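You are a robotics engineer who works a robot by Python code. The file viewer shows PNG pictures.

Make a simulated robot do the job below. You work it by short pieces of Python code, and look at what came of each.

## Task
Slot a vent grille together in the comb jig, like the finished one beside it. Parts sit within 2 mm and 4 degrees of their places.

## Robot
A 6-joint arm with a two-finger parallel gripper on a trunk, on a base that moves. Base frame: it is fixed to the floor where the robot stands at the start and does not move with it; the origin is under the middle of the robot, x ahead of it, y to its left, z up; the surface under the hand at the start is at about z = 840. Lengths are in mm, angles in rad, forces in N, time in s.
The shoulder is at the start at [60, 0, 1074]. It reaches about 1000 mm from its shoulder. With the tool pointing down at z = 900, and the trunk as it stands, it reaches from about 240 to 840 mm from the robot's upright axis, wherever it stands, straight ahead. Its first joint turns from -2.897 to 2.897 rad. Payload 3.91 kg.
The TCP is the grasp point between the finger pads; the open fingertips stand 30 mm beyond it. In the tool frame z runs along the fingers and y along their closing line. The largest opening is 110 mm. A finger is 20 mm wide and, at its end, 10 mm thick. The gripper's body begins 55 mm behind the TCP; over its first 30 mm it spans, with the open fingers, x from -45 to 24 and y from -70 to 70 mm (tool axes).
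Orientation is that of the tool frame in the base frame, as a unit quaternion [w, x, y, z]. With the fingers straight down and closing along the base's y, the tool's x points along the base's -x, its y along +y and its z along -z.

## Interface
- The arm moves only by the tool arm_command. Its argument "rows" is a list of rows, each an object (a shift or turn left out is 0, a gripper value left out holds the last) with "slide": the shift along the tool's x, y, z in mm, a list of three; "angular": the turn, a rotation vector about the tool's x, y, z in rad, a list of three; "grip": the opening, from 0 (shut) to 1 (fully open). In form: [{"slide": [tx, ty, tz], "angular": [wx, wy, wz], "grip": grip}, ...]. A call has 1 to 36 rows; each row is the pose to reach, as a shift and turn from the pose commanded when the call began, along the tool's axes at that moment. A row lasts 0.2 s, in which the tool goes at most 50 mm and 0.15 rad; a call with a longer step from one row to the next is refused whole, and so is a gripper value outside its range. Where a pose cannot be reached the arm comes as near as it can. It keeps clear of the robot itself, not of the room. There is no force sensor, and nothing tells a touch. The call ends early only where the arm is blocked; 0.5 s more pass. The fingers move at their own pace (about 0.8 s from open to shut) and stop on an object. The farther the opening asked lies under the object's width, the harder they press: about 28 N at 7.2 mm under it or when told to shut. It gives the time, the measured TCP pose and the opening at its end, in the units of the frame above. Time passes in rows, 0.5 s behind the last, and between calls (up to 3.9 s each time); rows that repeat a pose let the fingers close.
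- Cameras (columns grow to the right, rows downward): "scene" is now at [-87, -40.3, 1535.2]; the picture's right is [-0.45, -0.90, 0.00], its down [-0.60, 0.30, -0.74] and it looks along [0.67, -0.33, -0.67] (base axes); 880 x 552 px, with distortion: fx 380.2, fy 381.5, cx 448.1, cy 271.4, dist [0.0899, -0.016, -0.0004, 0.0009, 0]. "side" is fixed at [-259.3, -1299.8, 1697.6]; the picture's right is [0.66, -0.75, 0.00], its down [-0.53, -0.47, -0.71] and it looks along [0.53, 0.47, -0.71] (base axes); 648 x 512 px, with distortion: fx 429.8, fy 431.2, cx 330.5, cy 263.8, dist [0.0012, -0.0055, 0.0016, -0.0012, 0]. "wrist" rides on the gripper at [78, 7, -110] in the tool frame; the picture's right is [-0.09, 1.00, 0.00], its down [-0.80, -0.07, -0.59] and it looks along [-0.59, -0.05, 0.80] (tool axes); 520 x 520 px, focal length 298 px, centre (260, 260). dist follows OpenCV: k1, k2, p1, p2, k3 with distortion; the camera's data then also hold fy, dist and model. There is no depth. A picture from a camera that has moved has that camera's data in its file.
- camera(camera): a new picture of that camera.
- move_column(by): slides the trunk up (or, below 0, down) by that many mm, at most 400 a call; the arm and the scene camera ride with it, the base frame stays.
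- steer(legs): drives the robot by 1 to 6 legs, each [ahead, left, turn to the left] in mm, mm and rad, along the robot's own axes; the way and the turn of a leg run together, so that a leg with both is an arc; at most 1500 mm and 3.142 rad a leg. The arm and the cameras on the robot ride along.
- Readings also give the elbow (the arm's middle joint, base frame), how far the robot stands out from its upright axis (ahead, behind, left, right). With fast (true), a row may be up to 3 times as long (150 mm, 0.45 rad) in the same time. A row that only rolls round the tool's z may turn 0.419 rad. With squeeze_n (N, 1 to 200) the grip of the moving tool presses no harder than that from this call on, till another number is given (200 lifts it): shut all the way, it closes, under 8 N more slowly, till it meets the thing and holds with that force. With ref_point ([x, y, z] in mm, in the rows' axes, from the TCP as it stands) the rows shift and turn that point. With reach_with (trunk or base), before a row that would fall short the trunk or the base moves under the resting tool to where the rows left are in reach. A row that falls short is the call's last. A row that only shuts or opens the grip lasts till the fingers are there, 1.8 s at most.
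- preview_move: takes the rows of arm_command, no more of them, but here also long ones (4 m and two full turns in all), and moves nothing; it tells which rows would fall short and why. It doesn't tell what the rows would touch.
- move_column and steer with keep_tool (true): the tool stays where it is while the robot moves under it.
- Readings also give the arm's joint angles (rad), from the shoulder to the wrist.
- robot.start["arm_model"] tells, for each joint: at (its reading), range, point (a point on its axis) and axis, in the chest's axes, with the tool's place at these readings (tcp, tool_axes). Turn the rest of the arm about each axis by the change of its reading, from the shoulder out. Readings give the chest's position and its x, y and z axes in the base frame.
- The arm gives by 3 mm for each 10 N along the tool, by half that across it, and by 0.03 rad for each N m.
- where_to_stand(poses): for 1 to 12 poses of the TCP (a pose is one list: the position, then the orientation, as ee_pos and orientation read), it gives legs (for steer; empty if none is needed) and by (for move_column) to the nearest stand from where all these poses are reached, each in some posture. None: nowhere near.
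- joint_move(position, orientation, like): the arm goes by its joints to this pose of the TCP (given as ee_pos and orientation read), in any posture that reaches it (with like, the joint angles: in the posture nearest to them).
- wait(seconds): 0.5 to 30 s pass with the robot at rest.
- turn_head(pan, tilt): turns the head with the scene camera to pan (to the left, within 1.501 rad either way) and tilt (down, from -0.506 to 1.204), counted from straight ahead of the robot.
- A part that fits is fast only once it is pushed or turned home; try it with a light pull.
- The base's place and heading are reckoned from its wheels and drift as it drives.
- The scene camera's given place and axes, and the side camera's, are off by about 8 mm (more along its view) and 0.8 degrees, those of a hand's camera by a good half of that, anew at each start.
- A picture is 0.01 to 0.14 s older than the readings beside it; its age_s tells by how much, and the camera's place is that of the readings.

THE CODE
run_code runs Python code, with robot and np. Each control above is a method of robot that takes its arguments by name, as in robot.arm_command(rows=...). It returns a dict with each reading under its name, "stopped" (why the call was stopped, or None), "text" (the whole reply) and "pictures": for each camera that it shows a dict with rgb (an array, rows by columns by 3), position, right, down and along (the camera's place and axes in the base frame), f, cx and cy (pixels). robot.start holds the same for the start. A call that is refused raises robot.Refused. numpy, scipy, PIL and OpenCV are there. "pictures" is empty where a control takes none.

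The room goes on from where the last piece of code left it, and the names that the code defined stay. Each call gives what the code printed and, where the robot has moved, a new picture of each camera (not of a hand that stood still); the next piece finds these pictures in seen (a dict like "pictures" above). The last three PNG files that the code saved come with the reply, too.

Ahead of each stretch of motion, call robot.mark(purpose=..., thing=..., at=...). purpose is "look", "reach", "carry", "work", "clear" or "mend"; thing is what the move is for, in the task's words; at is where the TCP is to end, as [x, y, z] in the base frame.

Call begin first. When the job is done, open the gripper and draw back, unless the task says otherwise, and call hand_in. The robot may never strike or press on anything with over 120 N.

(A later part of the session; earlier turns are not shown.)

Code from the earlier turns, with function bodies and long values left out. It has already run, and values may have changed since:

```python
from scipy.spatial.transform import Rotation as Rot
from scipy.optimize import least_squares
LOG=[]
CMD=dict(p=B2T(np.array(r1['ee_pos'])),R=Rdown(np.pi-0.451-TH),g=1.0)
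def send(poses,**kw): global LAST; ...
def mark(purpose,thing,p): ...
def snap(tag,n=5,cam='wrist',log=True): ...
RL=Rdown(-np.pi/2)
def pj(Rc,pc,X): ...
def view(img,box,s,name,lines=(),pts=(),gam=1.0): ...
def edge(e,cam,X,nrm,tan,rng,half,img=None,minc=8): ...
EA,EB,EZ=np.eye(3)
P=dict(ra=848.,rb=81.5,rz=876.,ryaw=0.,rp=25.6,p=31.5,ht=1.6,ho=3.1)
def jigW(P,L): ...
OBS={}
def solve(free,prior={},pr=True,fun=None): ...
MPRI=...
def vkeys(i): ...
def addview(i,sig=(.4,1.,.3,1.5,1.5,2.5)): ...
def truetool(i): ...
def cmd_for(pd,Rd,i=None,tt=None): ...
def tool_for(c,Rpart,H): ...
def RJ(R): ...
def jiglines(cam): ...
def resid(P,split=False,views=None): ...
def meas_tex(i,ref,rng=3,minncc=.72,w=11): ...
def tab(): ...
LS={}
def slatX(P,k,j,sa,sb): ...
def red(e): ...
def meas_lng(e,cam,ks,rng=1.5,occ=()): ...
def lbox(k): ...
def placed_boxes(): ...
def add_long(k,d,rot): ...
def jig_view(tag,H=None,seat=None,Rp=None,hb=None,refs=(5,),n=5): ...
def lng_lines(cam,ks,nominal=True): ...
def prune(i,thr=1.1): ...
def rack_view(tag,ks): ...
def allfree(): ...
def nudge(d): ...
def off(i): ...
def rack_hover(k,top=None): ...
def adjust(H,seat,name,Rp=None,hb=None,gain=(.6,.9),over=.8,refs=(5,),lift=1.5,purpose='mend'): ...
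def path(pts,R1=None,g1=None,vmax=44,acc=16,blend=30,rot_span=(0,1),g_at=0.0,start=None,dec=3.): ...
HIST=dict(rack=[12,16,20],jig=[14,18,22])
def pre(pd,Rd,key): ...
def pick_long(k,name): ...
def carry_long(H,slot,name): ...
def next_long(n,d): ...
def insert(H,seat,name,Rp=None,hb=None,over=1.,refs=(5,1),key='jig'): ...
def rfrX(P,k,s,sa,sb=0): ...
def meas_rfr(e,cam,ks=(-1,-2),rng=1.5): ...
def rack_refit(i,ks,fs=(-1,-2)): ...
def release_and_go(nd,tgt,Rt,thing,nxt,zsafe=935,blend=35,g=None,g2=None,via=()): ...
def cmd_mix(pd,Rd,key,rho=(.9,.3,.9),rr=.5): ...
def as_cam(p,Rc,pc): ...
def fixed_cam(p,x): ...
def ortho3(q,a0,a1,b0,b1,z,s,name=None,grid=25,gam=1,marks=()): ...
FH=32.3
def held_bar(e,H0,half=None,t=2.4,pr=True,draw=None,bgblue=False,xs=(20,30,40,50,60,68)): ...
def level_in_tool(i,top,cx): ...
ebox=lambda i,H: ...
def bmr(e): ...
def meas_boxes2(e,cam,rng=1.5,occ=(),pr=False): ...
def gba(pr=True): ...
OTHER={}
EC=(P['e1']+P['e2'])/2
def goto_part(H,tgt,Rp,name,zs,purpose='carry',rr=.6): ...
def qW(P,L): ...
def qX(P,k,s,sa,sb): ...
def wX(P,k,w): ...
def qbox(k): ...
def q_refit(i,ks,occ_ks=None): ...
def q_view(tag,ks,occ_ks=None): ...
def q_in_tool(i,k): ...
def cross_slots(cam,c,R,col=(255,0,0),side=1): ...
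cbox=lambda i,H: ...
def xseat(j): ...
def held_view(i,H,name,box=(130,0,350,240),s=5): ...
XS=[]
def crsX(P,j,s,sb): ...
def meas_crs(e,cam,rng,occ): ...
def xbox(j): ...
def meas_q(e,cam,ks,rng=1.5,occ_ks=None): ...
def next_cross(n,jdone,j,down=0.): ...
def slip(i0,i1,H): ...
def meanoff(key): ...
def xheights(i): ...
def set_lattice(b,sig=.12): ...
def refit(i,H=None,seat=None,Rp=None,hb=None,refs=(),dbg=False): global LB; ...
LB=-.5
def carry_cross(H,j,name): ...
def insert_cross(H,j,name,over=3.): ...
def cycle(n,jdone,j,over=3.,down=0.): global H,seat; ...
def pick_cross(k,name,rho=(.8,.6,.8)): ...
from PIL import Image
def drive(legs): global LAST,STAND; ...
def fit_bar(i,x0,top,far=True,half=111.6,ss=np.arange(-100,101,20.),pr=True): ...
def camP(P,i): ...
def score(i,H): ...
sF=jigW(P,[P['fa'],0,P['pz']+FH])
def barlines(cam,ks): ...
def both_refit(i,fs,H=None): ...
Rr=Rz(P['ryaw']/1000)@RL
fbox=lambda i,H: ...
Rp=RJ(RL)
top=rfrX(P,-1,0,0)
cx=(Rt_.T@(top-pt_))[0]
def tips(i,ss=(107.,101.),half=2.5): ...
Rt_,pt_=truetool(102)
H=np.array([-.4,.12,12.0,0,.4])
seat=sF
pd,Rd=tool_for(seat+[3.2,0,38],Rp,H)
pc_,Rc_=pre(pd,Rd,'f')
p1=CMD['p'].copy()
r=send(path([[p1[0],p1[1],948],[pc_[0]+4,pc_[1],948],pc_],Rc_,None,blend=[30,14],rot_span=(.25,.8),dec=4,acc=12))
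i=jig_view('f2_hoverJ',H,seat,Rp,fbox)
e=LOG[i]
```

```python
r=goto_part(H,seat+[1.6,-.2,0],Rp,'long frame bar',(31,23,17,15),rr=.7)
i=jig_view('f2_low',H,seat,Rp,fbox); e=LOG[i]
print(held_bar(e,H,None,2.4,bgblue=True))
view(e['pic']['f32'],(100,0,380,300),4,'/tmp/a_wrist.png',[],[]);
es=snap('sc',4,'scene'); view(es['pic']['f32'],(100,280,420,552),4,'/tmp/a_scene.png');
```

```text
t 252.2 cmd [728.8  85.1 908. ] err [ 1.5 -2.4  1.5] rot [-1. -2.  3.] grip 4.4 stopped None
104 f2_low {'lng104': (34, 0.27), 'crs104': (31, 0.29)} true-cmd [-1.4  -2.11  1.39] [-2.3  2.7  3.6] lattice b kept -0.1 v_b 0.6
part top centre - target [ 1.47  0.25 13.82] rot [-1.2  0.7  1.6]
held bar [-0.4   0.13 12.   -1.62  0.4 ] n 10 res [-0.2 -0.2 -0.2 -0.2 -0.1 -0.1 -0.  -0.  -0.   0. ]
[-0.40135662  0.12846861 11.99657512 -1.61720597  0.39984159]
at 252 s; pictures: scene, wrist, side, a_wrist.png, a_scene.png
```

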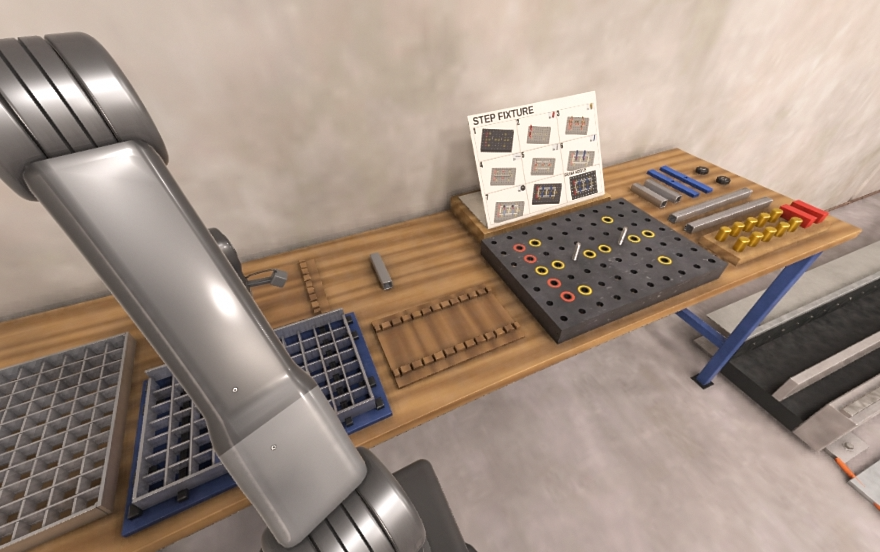

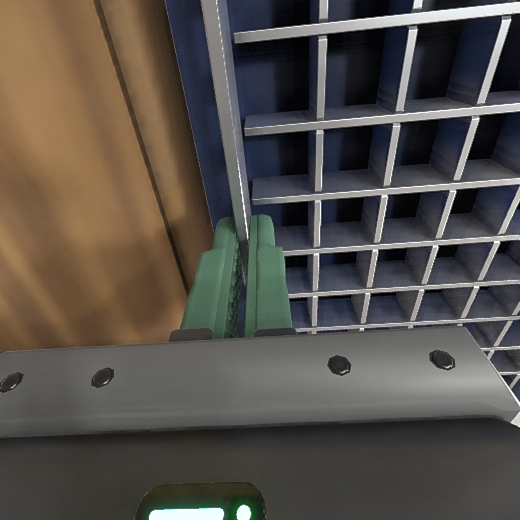

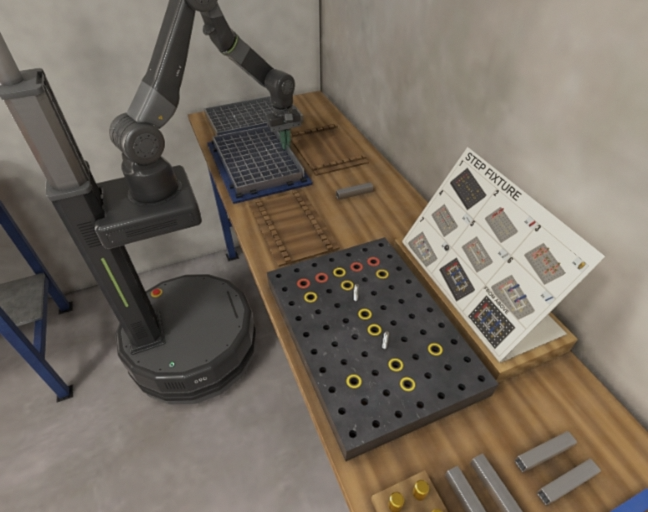

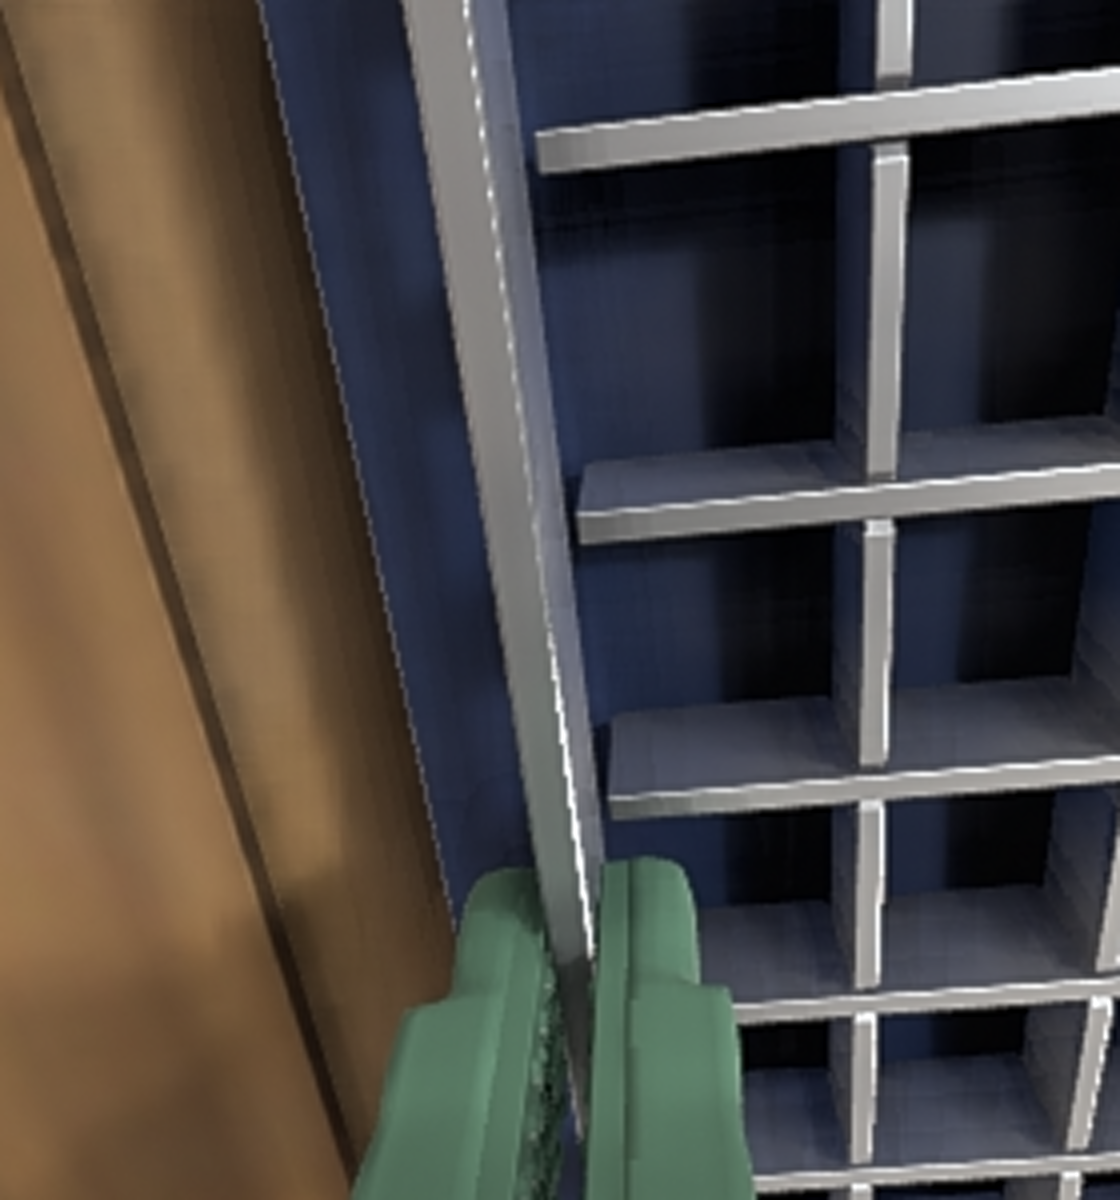

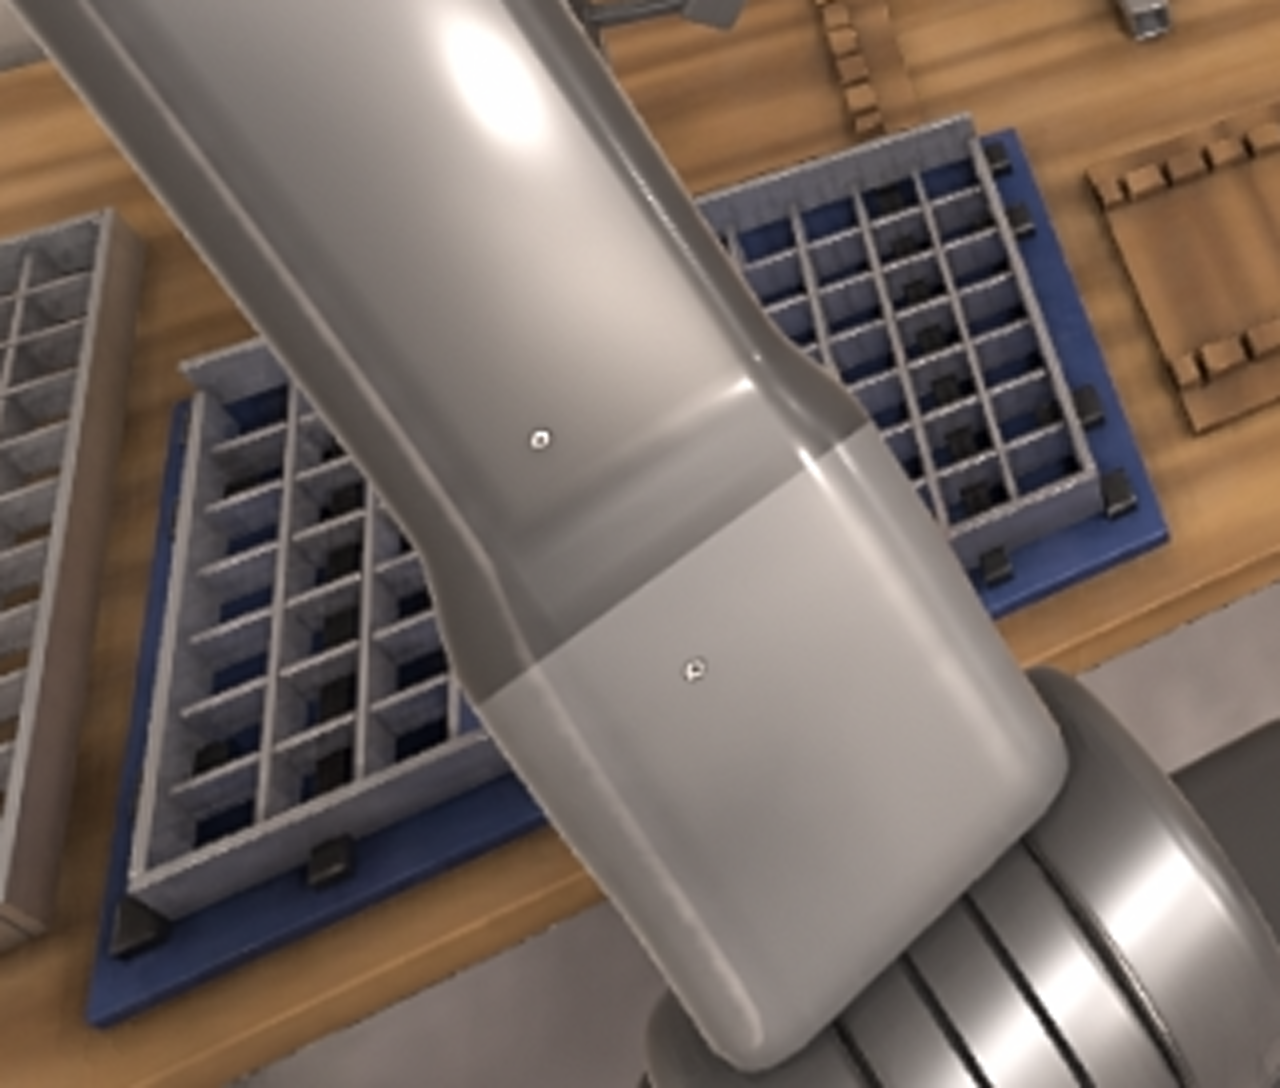

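```python
r=goto_part(H,seat+[.2,.1,0],Rp,'long frame bar',(13.2,12.4),rr=.5)
i=jig_view('f2_line',H,seat,Rp,fbox); e=LOG[i]
```

```text
t 252.7 cmd [727.5  85.  906.6] err [-0.5 -1.3  1.7] rot [-2. -2.  4.] grip 4.4 stopped None
105 f2_line {'lng105': (33, 0.26), 'crs105': (31, 0.29)} true-cmd [-1.52 -1.64  1.99] [-3.   3.1  4.3] lattice b kept -0.1 v_b 0.5
part top centre - target [ 0.07  0.55 13.  ] rot [-1.3  0.7  1.5]
at 253 s; pictures: scene, wrist, side
```

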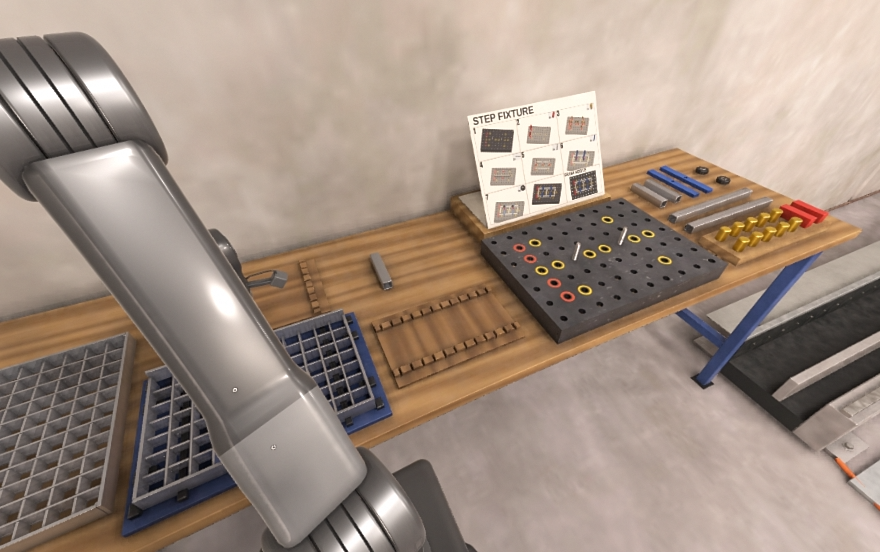

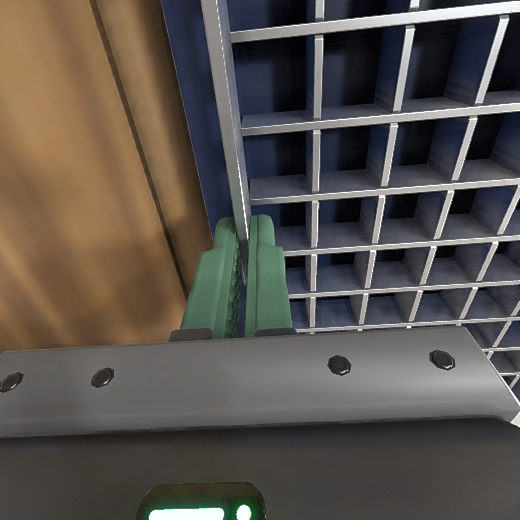

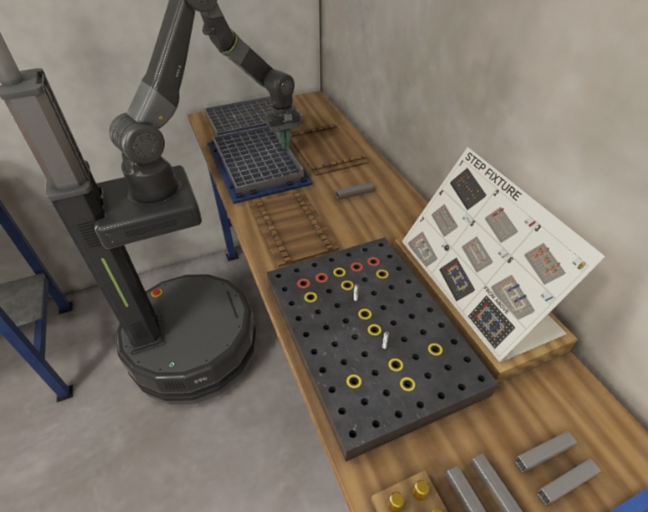

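```python
r=goto_part(H,seat+[.1,0.05,0],Rp,'long frame bar',(11.3,8.5,5,1,-1.5,-2.2),rr=.5)
i=jig_view('f2_seat',H,seat,Rp,fbox); e=LOG[i]
print(held_bar(e,H,None,2.4,bgblue=True))
view(e['pic']['f32'],(100,0,380,300),4,'/tmp/a_wrist.png',[],[]);
es=snap('sc',4,'scene'); view(es['pic']['f32'],(100,280,420,552),4,'/tmp/a_scene.png');
```

```text
t 254.2 cmd [727.6  84.4 891.4] err [-0.   0.   4.4] rot [-2. -2.  6.] grip 4.4 stopped None
106 f2_seat {'lng106': (24, 0.29), 'crs106': (27, 0.26)} true-cmd [-1.88 -0.99  3.62] [-3.2  1.2  5.9] lattice b kept -0.1 v_b 1.7
part top centre - target [-0.24  0.69 -0.57] rot [-0.8 -1.6  2.3]
held bar [-0.39  0.09 11.99 -1.48  0.4 ] n 10 res [-0.3 -0.2 -0.3 -0.2 -0.2 -2.3 -0.1 -0.1 -0.1 -0. ]
[-0.39485355  0.08551901 11.99324633 -1.48304526  0.39967697]
at 254 s; pictures: scene, wrist, side, a_wrist.png, a_scene.png
```

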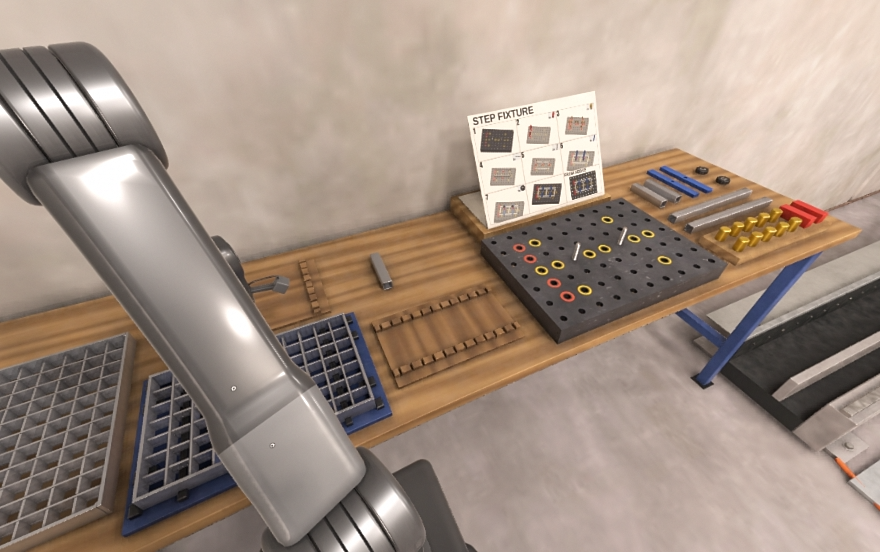

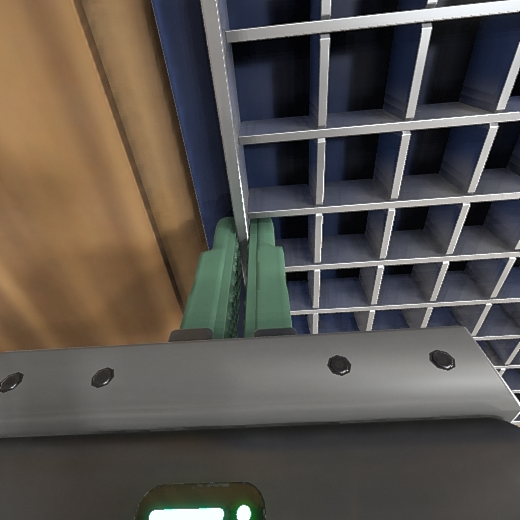

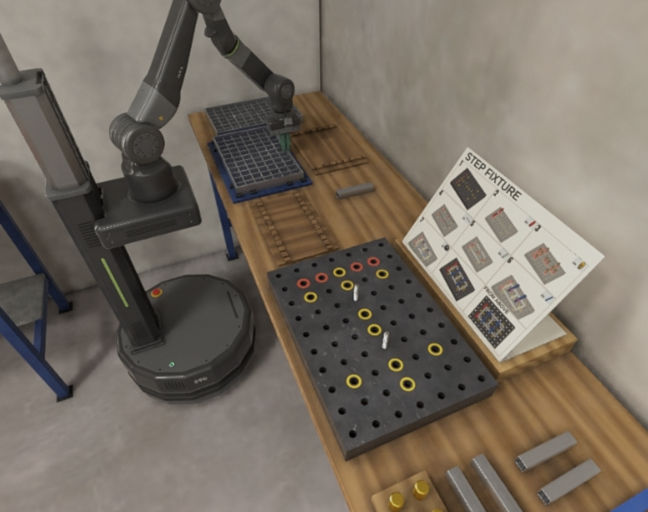

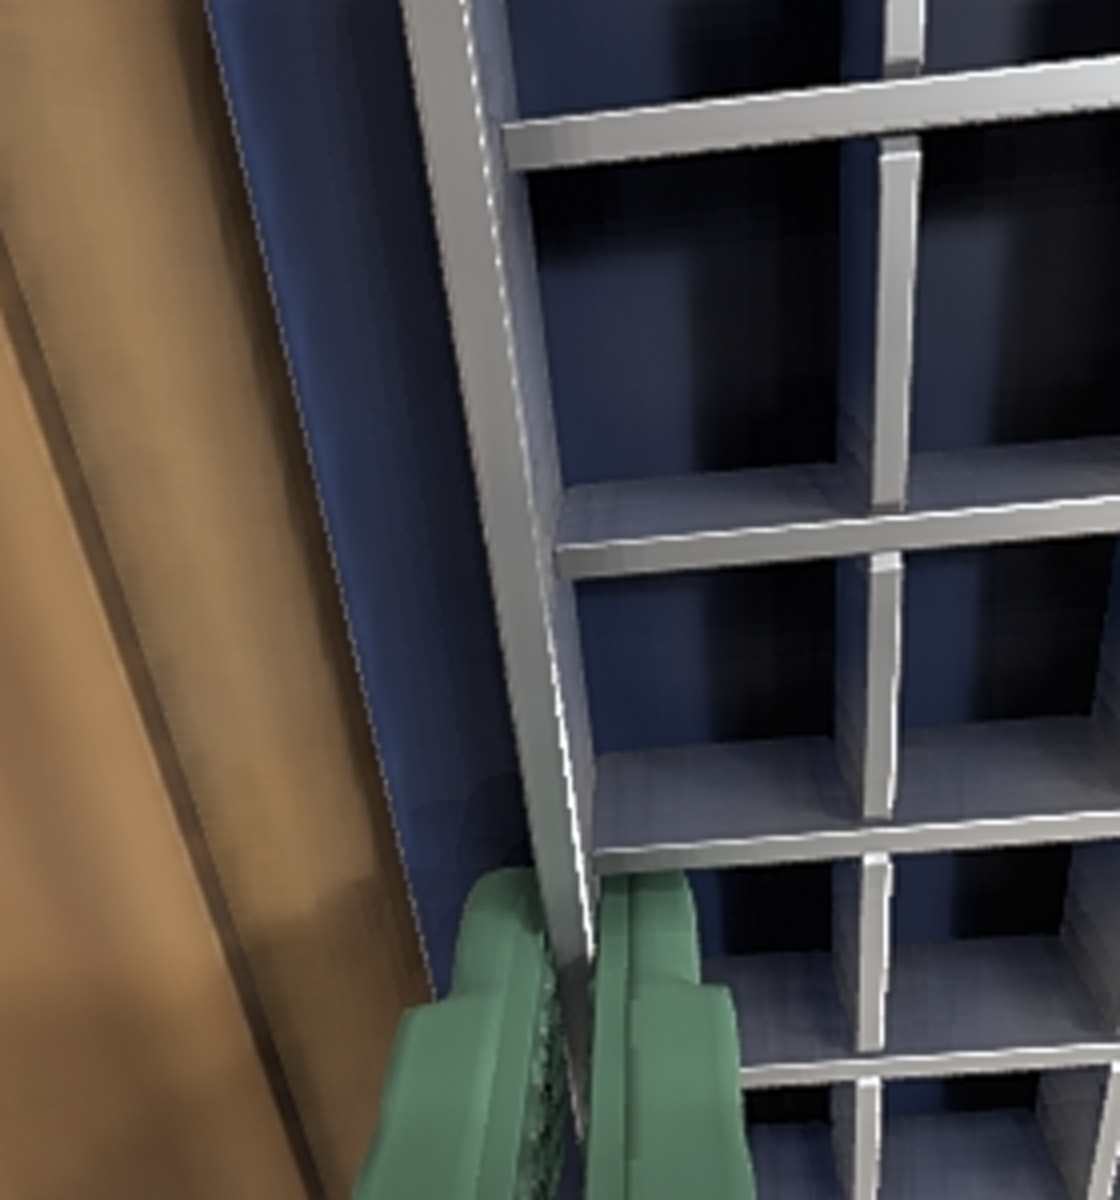

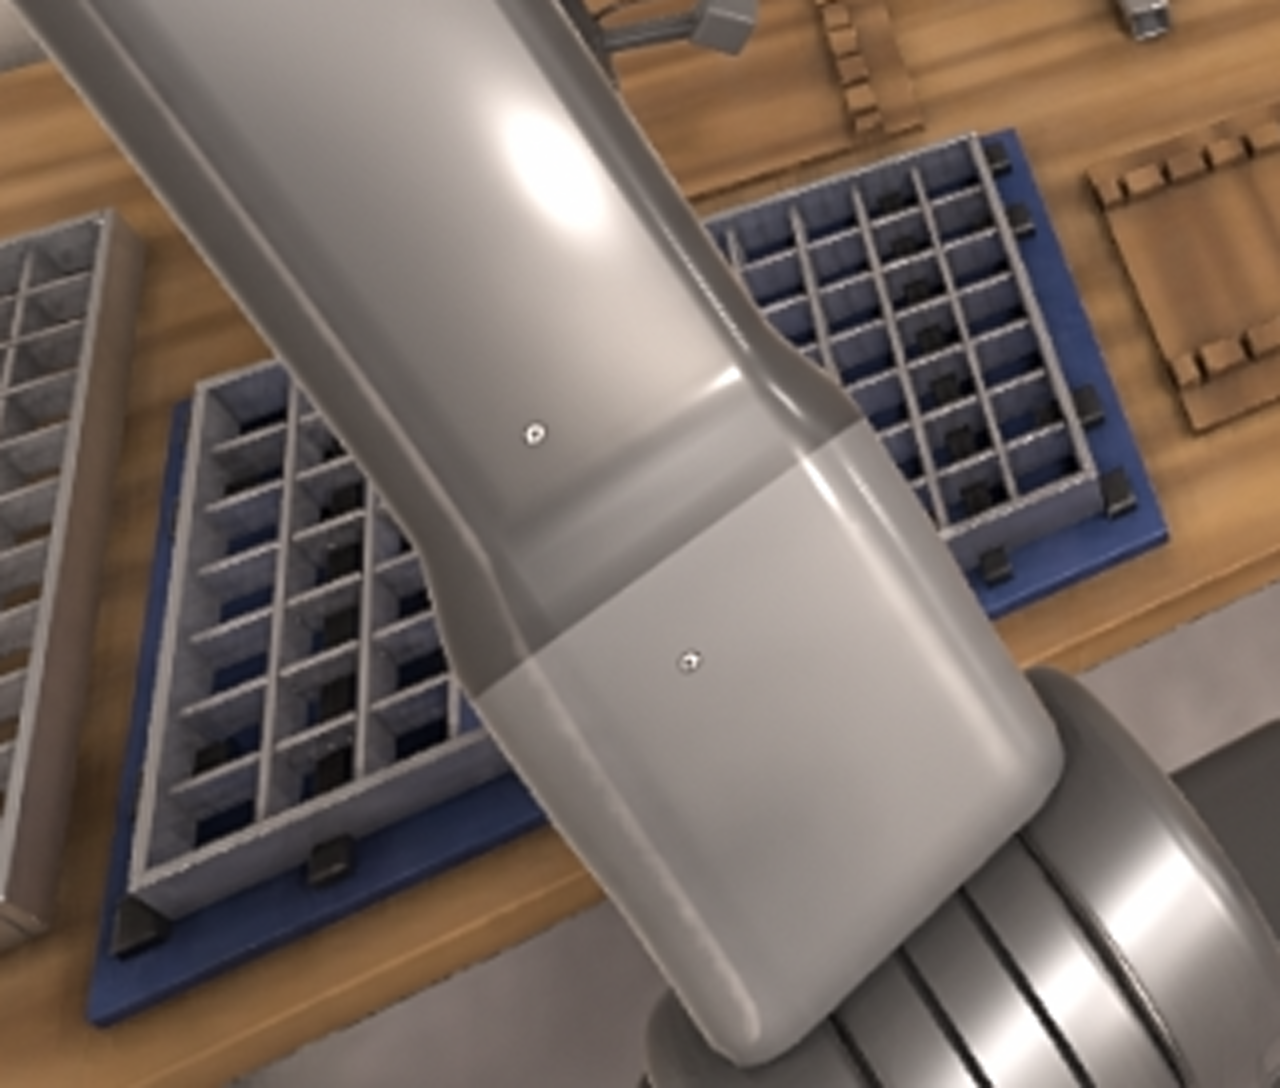

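```python
OTHER['F2']=fbox(i,H)
p1=CMD['p'].copy(); tgt=np.array([618,-12,1100.]); mark('clear','long frame bar',tgt)
ps=[(p1+[0,0,1],CMD['R'],15/110)]
r=send(ps)
r=send(path([[p1[0],p1[1],965],tgt],RJ(RL),1.,g_at=.3,blend=40,rot_span=(.3,1),dec=6)); assert not r['stopped']
e=snap('final',8); i=len(LOG)-1
Image.fromarray(e['pic']['rgb']).resize((1300,1300),Image.LANCZOS).save('/tmp/a_wrist.png')
es=snap('sc',4,'scene'); view(es['pic']['f32'],(0,250,440,552),3.5,'/tmp/a_scene.png');
ed=snap('sd',4,'side'); view(ed['pic']['f32'],(190,80,400,240),6,'/tmp/a_side.png');
```

```text
t 255.0 cmd [727.6  84.4 892.4] err [ 0.1 -0.1  0.7] rot [ 0. -1.  6.] grip 15.4 stopped None
t 257.6 cmd [ 618.  -12. 1100.] err [-0.7 -2.2  1.2] rot [ 5. -3.  2.] grip 110.0 stopped None
at 258 s; pictures: scene, wrist, side, a_wrist.png, a_scene.png, a_side.png
```

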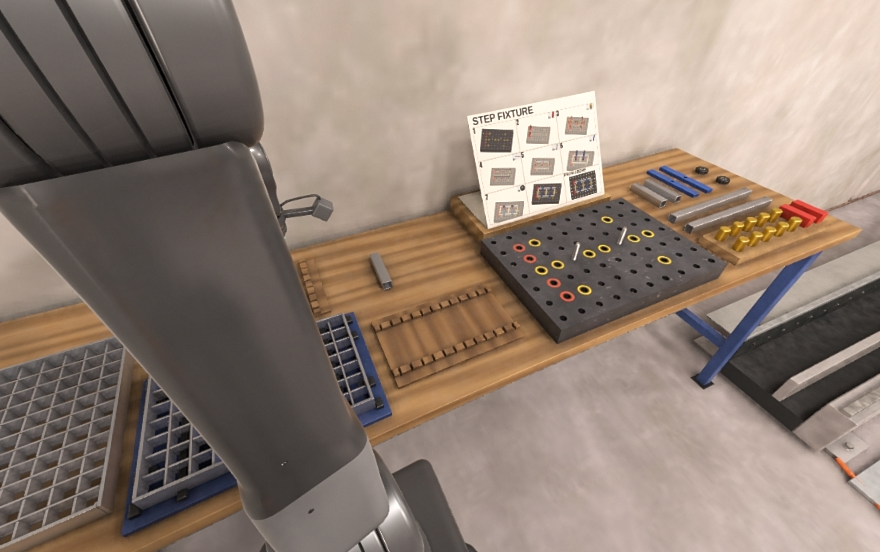

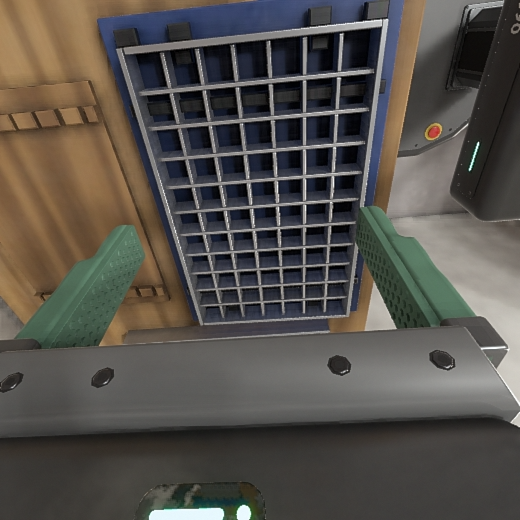

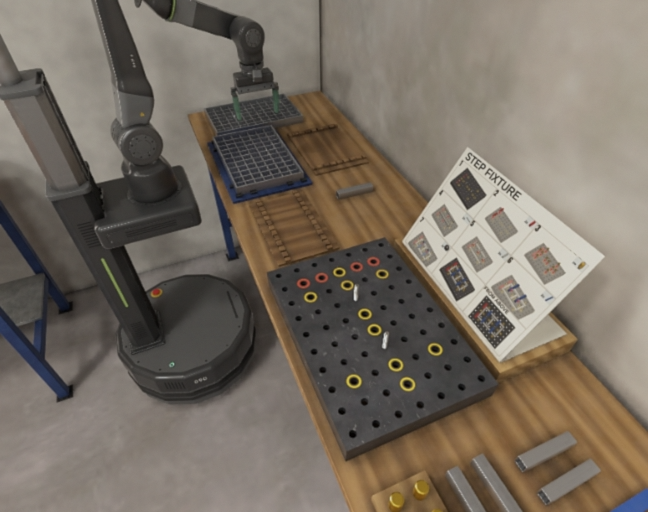

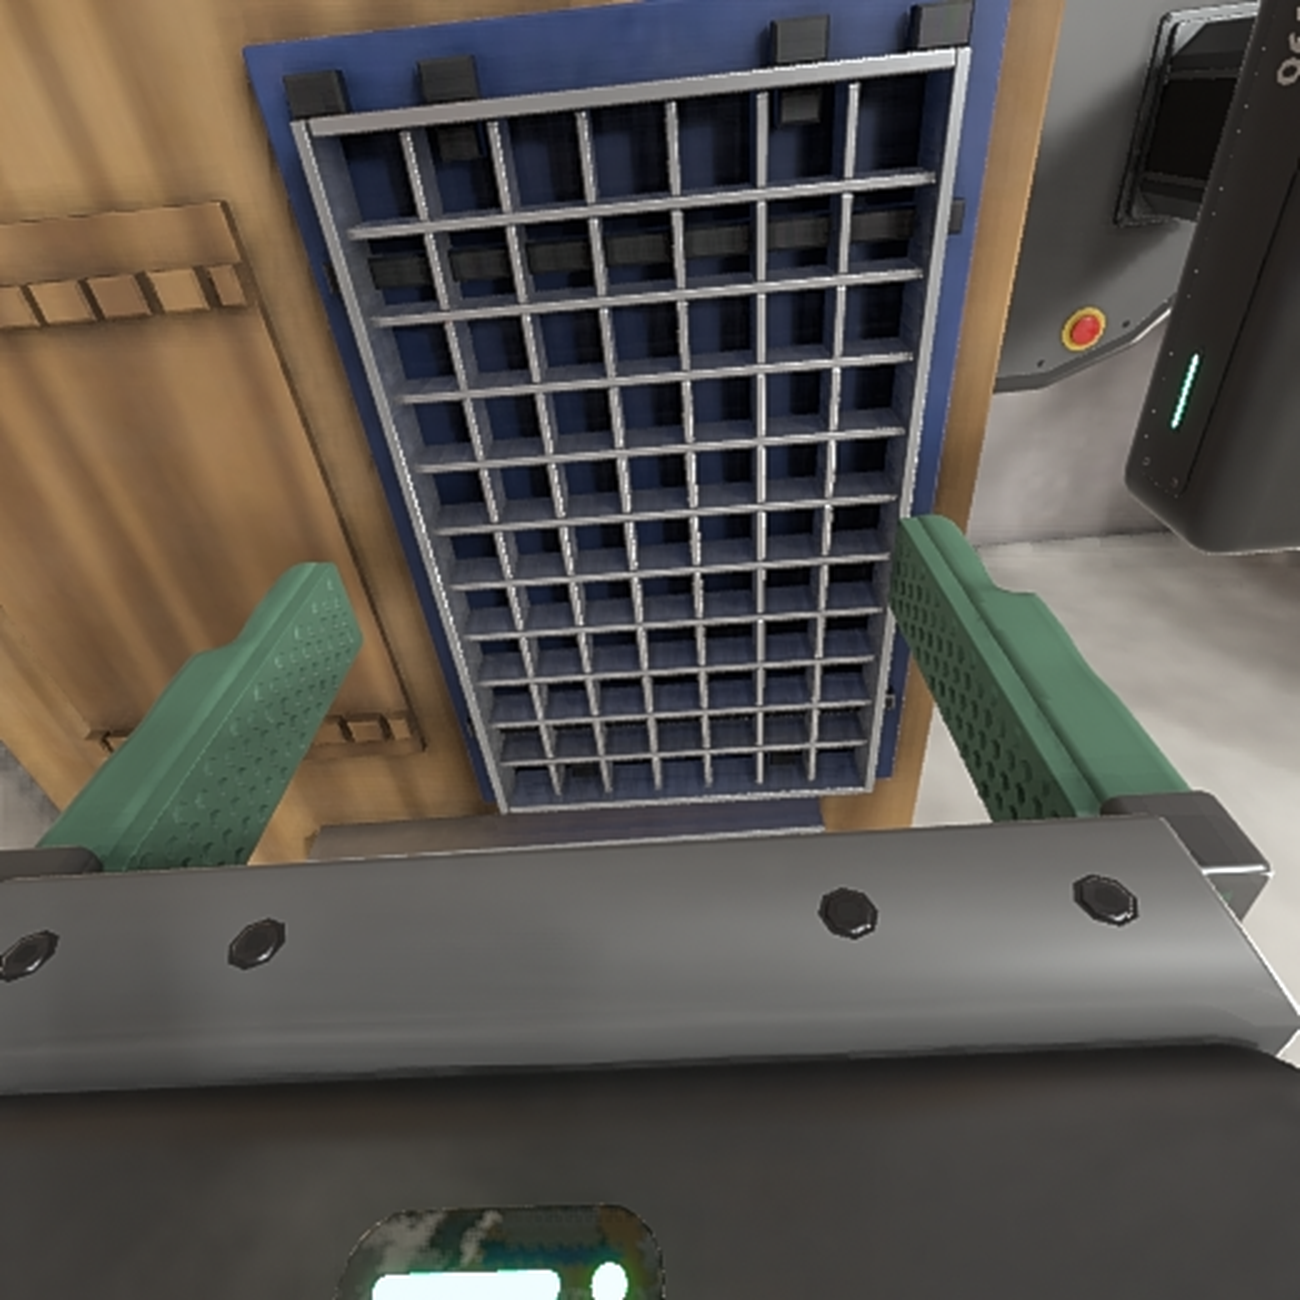

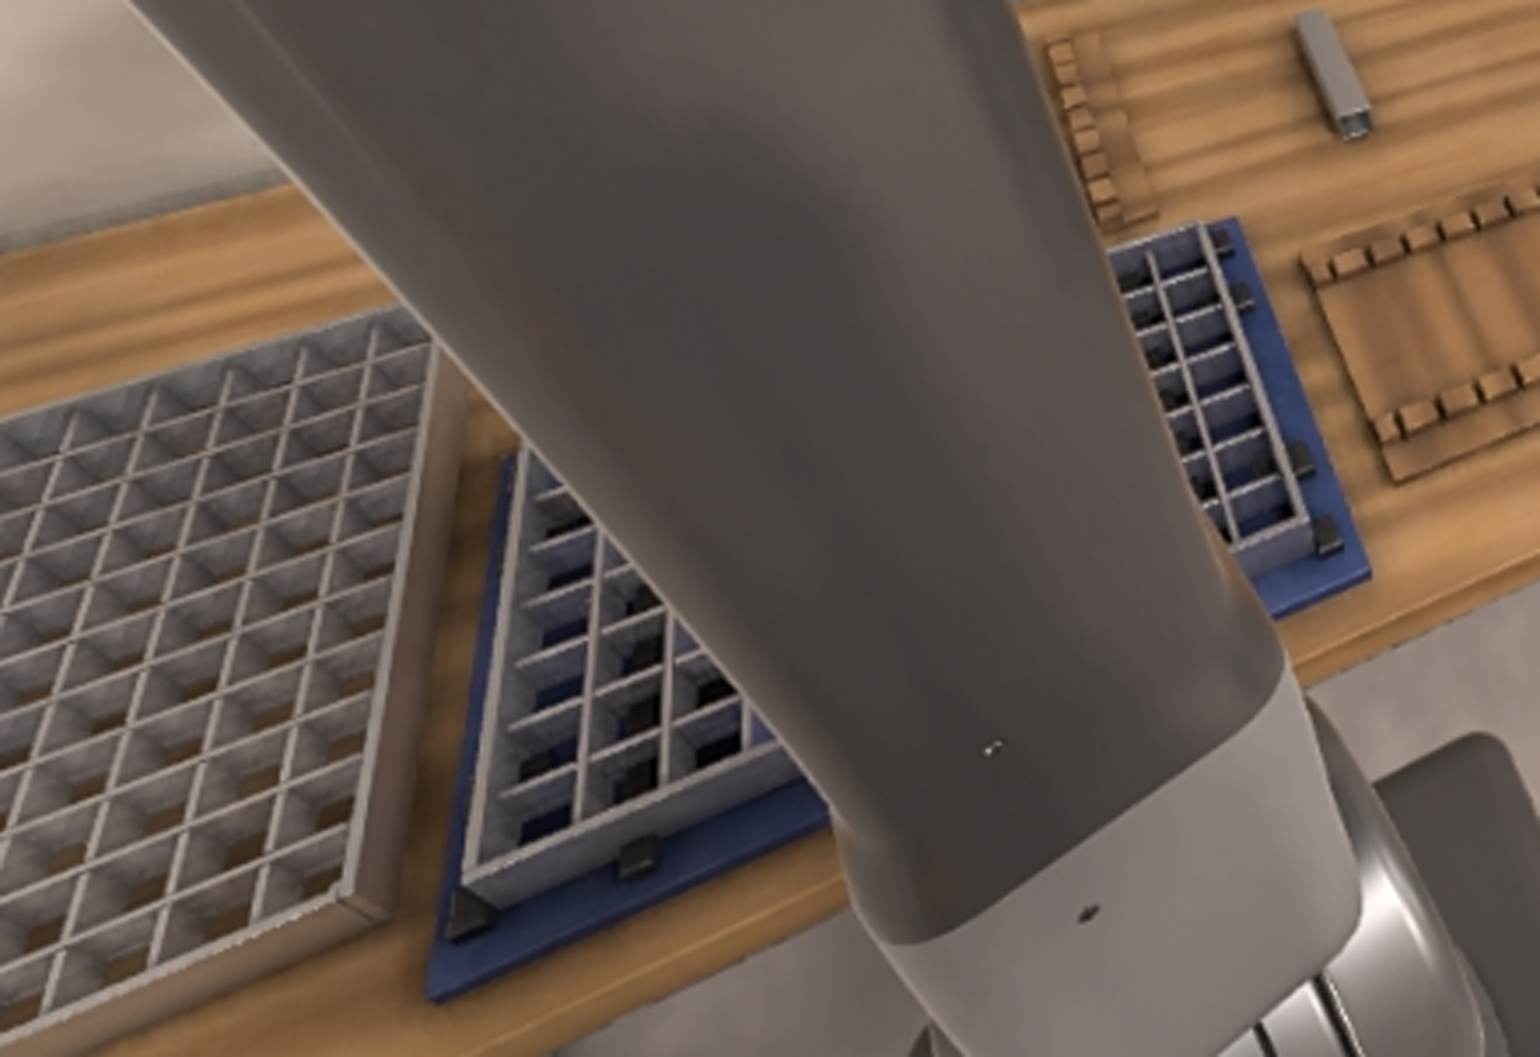

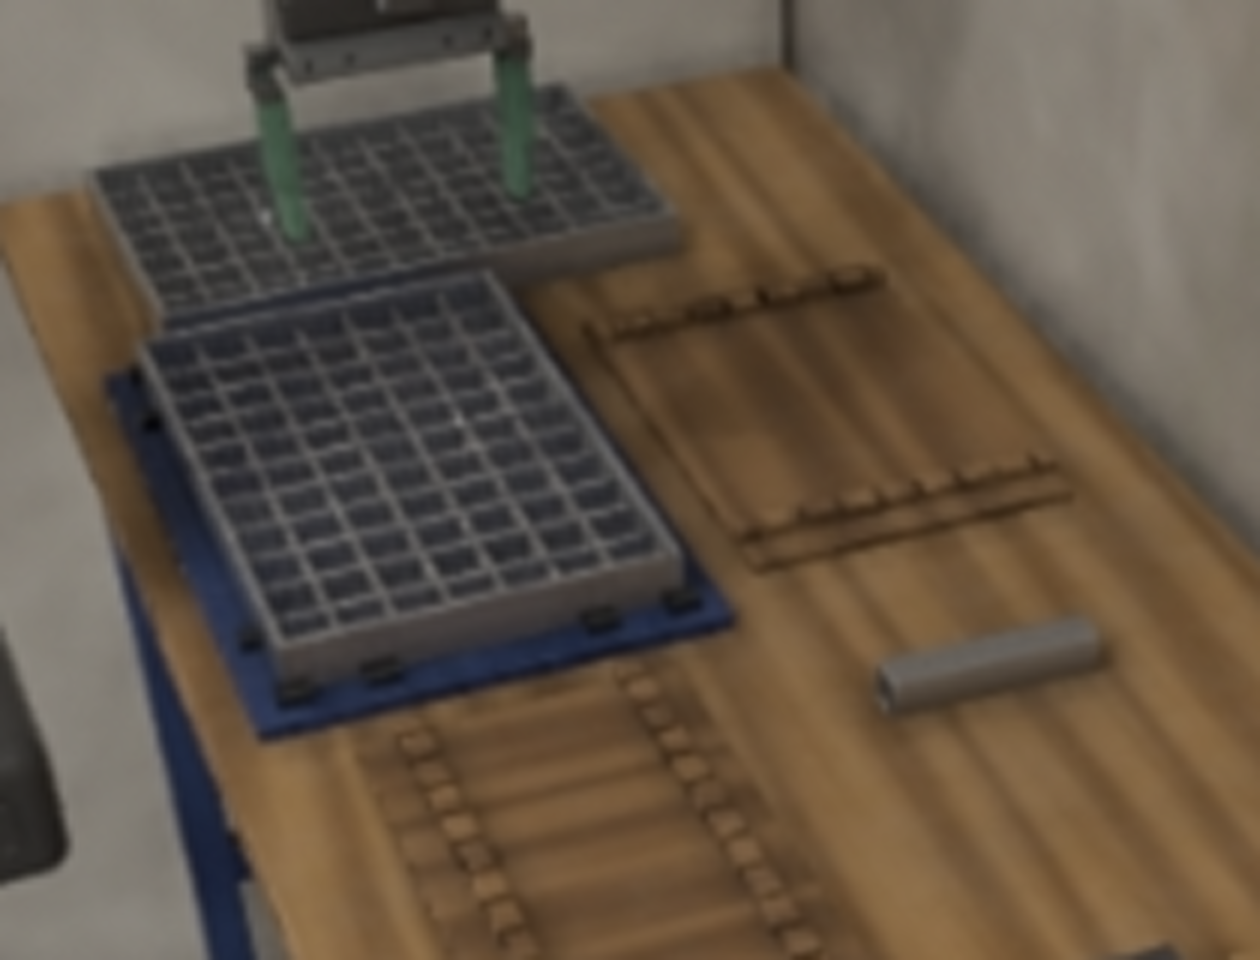

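```python
iFin=i
addview(i,(1,1,1,1.5,1.5,2)); fun=lambda Q:resid(Q,views=[i]); set_lattice(LB)
for rng in(2.3,1.4,1.):
    cam=camP(P,i); L=meas_lng(e,cam,LS,rng,[]); L=L[(L[:,3]==0)]
    OBS[i]=dict(lng=L,crs=meas_crs(e,cam,rng,[])); solve(vkeys(i),MPRI,False,fun=fun); prune(i); solve(vkeys(i),MPRI,False,fun=fun)
print({k:(len(v),round(float(np.sqrt(np.mean((v*.4)**2))),2)) for k,v in resid(P,True,[i]).items()},[round(float(P[k]),1) for k in vkeys(i)])
cam=camP(P,i); Ls=[]
def rect(a0,a1,b0,b1,z,col):
    V=[pj(*cam,jigW(P,[a,b,z])) for a,b in((a0,b0),(a1,b0),(a1,b1),(a0,b1))]
    return [(V[k],V[(k+1)%4],col) for k in range(4)]
zf=P['pz']+FH
for s in(-1,1):
    Ls+=rect(s*P['fa']-2.4,s*P['fa']+2.4,-180.6,180.6,zf,(255,0,0))+rect(-111.7,111.7,s*EC-2.4,s*EC+2.4,zf,(0,255,0))
view(e['pic']['f32'],(95,0,405,170),5,'/tmp/a_f1.png',Ls+[l for l in jiglines(cam)][:0]);
view(e['pic']['f32'],(150,170,400,340),6,'/tmp/a_f2.png',Ls);
# per-part side offset and height, from all pictures taken since the last cross slat went in
views=[j for j in range(92,len(LOG))]
def partfit(Xf,nrm,tan,ss,t,half=8,rng=2.2):
    rows=[];y=[]
    for j in views:
        cj=camP(P,j); ej=LOG[j]
        for s in ss:
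            X=Xf(s); ms=[edge(ej,cj,X+sg*t*nrm,sg*nrm,tan,rng,half,img=red(ej),minc=5) for sg in(-1,1)]
            if not all(ms) or abs(ms[0][2]+ms[1][2])>.9: continue
            k=((X-cj[1])@nrm)/(cj[1][2]-X[2]); rows.append((1,k)); y.append((ms[1][2]-ms[0][2])/2)
    A=np.array(rows); y=np.array(y)
    if len(y)<3: return None
    rr=least_squares(lambda x:np.r_[(A@x-y)/.12,x[0]/.5],[0,0],loss='soft_l1'); C=np.linalg.inv(rr.jac.T@rr.jac)
    return 'n %3d side %5.2f height %5.2f +-%.2f  tan %.2f..%.2f'%(len(y),*rr.x,np.sqrt(C[1,1]),A[:,1].min(),A[:,1].max())
for j in sorted(XS): print('cross',j,partfit(lambda s:crsX(P,j,s,0),EB,EA,np.arange(-96,97,32.),P['ht']))
for k in range(6): print('long',k,partfit(lambda s:jigW(P,[(k-2.5)*P['p'],s,P['pz']+P['sh']]),EA,EB,np.arange(-160,161,32.),P['ht']))
views=[iFin]
for sg in(-1,1):
    print('frame',sg,partfit(lambda s:jigW(P,[sg*P['fa'],s,zf]),EA,EB,np.arange(-160,161,32.),2.4))
    print('end',sg,partfit(lambda s:jigW(P,[s,sg*EC,zf]),EB,EA,np.arange(-96,97,32.),2.4))
```

```text
{'lng107': (132, 0.29), 'crs107': (140, 0.23)} [-0.0, 0.7, 1.0, -0.9, -0.6, -0.1]
cross -4.5 n  26 side -0.05 height -0.02 +-0.82  tan 0.10..0.18
cross -3.5 n  26 side -0.10 height  0.23 +-0.30  tan 0.20..0.44
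cross -2.5 n  40 side -0.07 height -0.12 +-0.07  tan -0.02..0.70
cross -1.5 n  40 side -0.08 height  0.08 +-0.09  tan 0.19..0.97
cross -0.5 n  35 side  0.12 height  0.17 +-0.23  tan 0.39..0.94
cross 0.5 n  34 side  0.20 height -0.18 +-0.27  tan 0.59..0.83
cross 1.5 n  35 side  0.32 height -0.32 +-0.17  tan 0.69..1.08
cross 2.5 n  20 side  0.54 height -0.56 +-0.23  tan 0.79..1.10
cross 3.5 n   4 side  0.00 height  0.01 +-0.57  tan 0.89..0.89
cross 4.5 None
long 0 n  33 side  0.08 height -0.08 +-0.10  tan -0.22..0.40
long 1 n  40 side  0.04 height -0.11 +-0.06  tan -0.95..0.67
long 2 n  37 side  0.06 height -0.10 +-0.04  tan -0.88..0.94
long 3 n  40 side  0.03 height -0.05 +-0.03  tan -0.71..1.20
long 4 n  38 side -0.03 height -0.03 +-0.04  tan -0.83..1.30
long 5 n  39 side -0.14 height -0.15 +-0.06  tan -0.79..0.28
frame -1 n   8 side -0.03 height -0.91 +-1.54  tan -0.33..-0.33
end -1 n   7 side -0.34 height -124.23 +-65.16  tan -0.00..-0.00
frame 1 n  10 side  0.00 height  0.12 +-1.28  tan 0.39..0.39
end 1 n   5 side  0.00 height -0.51 +-0.45  tan 1.12..1.12
at 258 s; pictures: a_f1.png, a_f2.png
```

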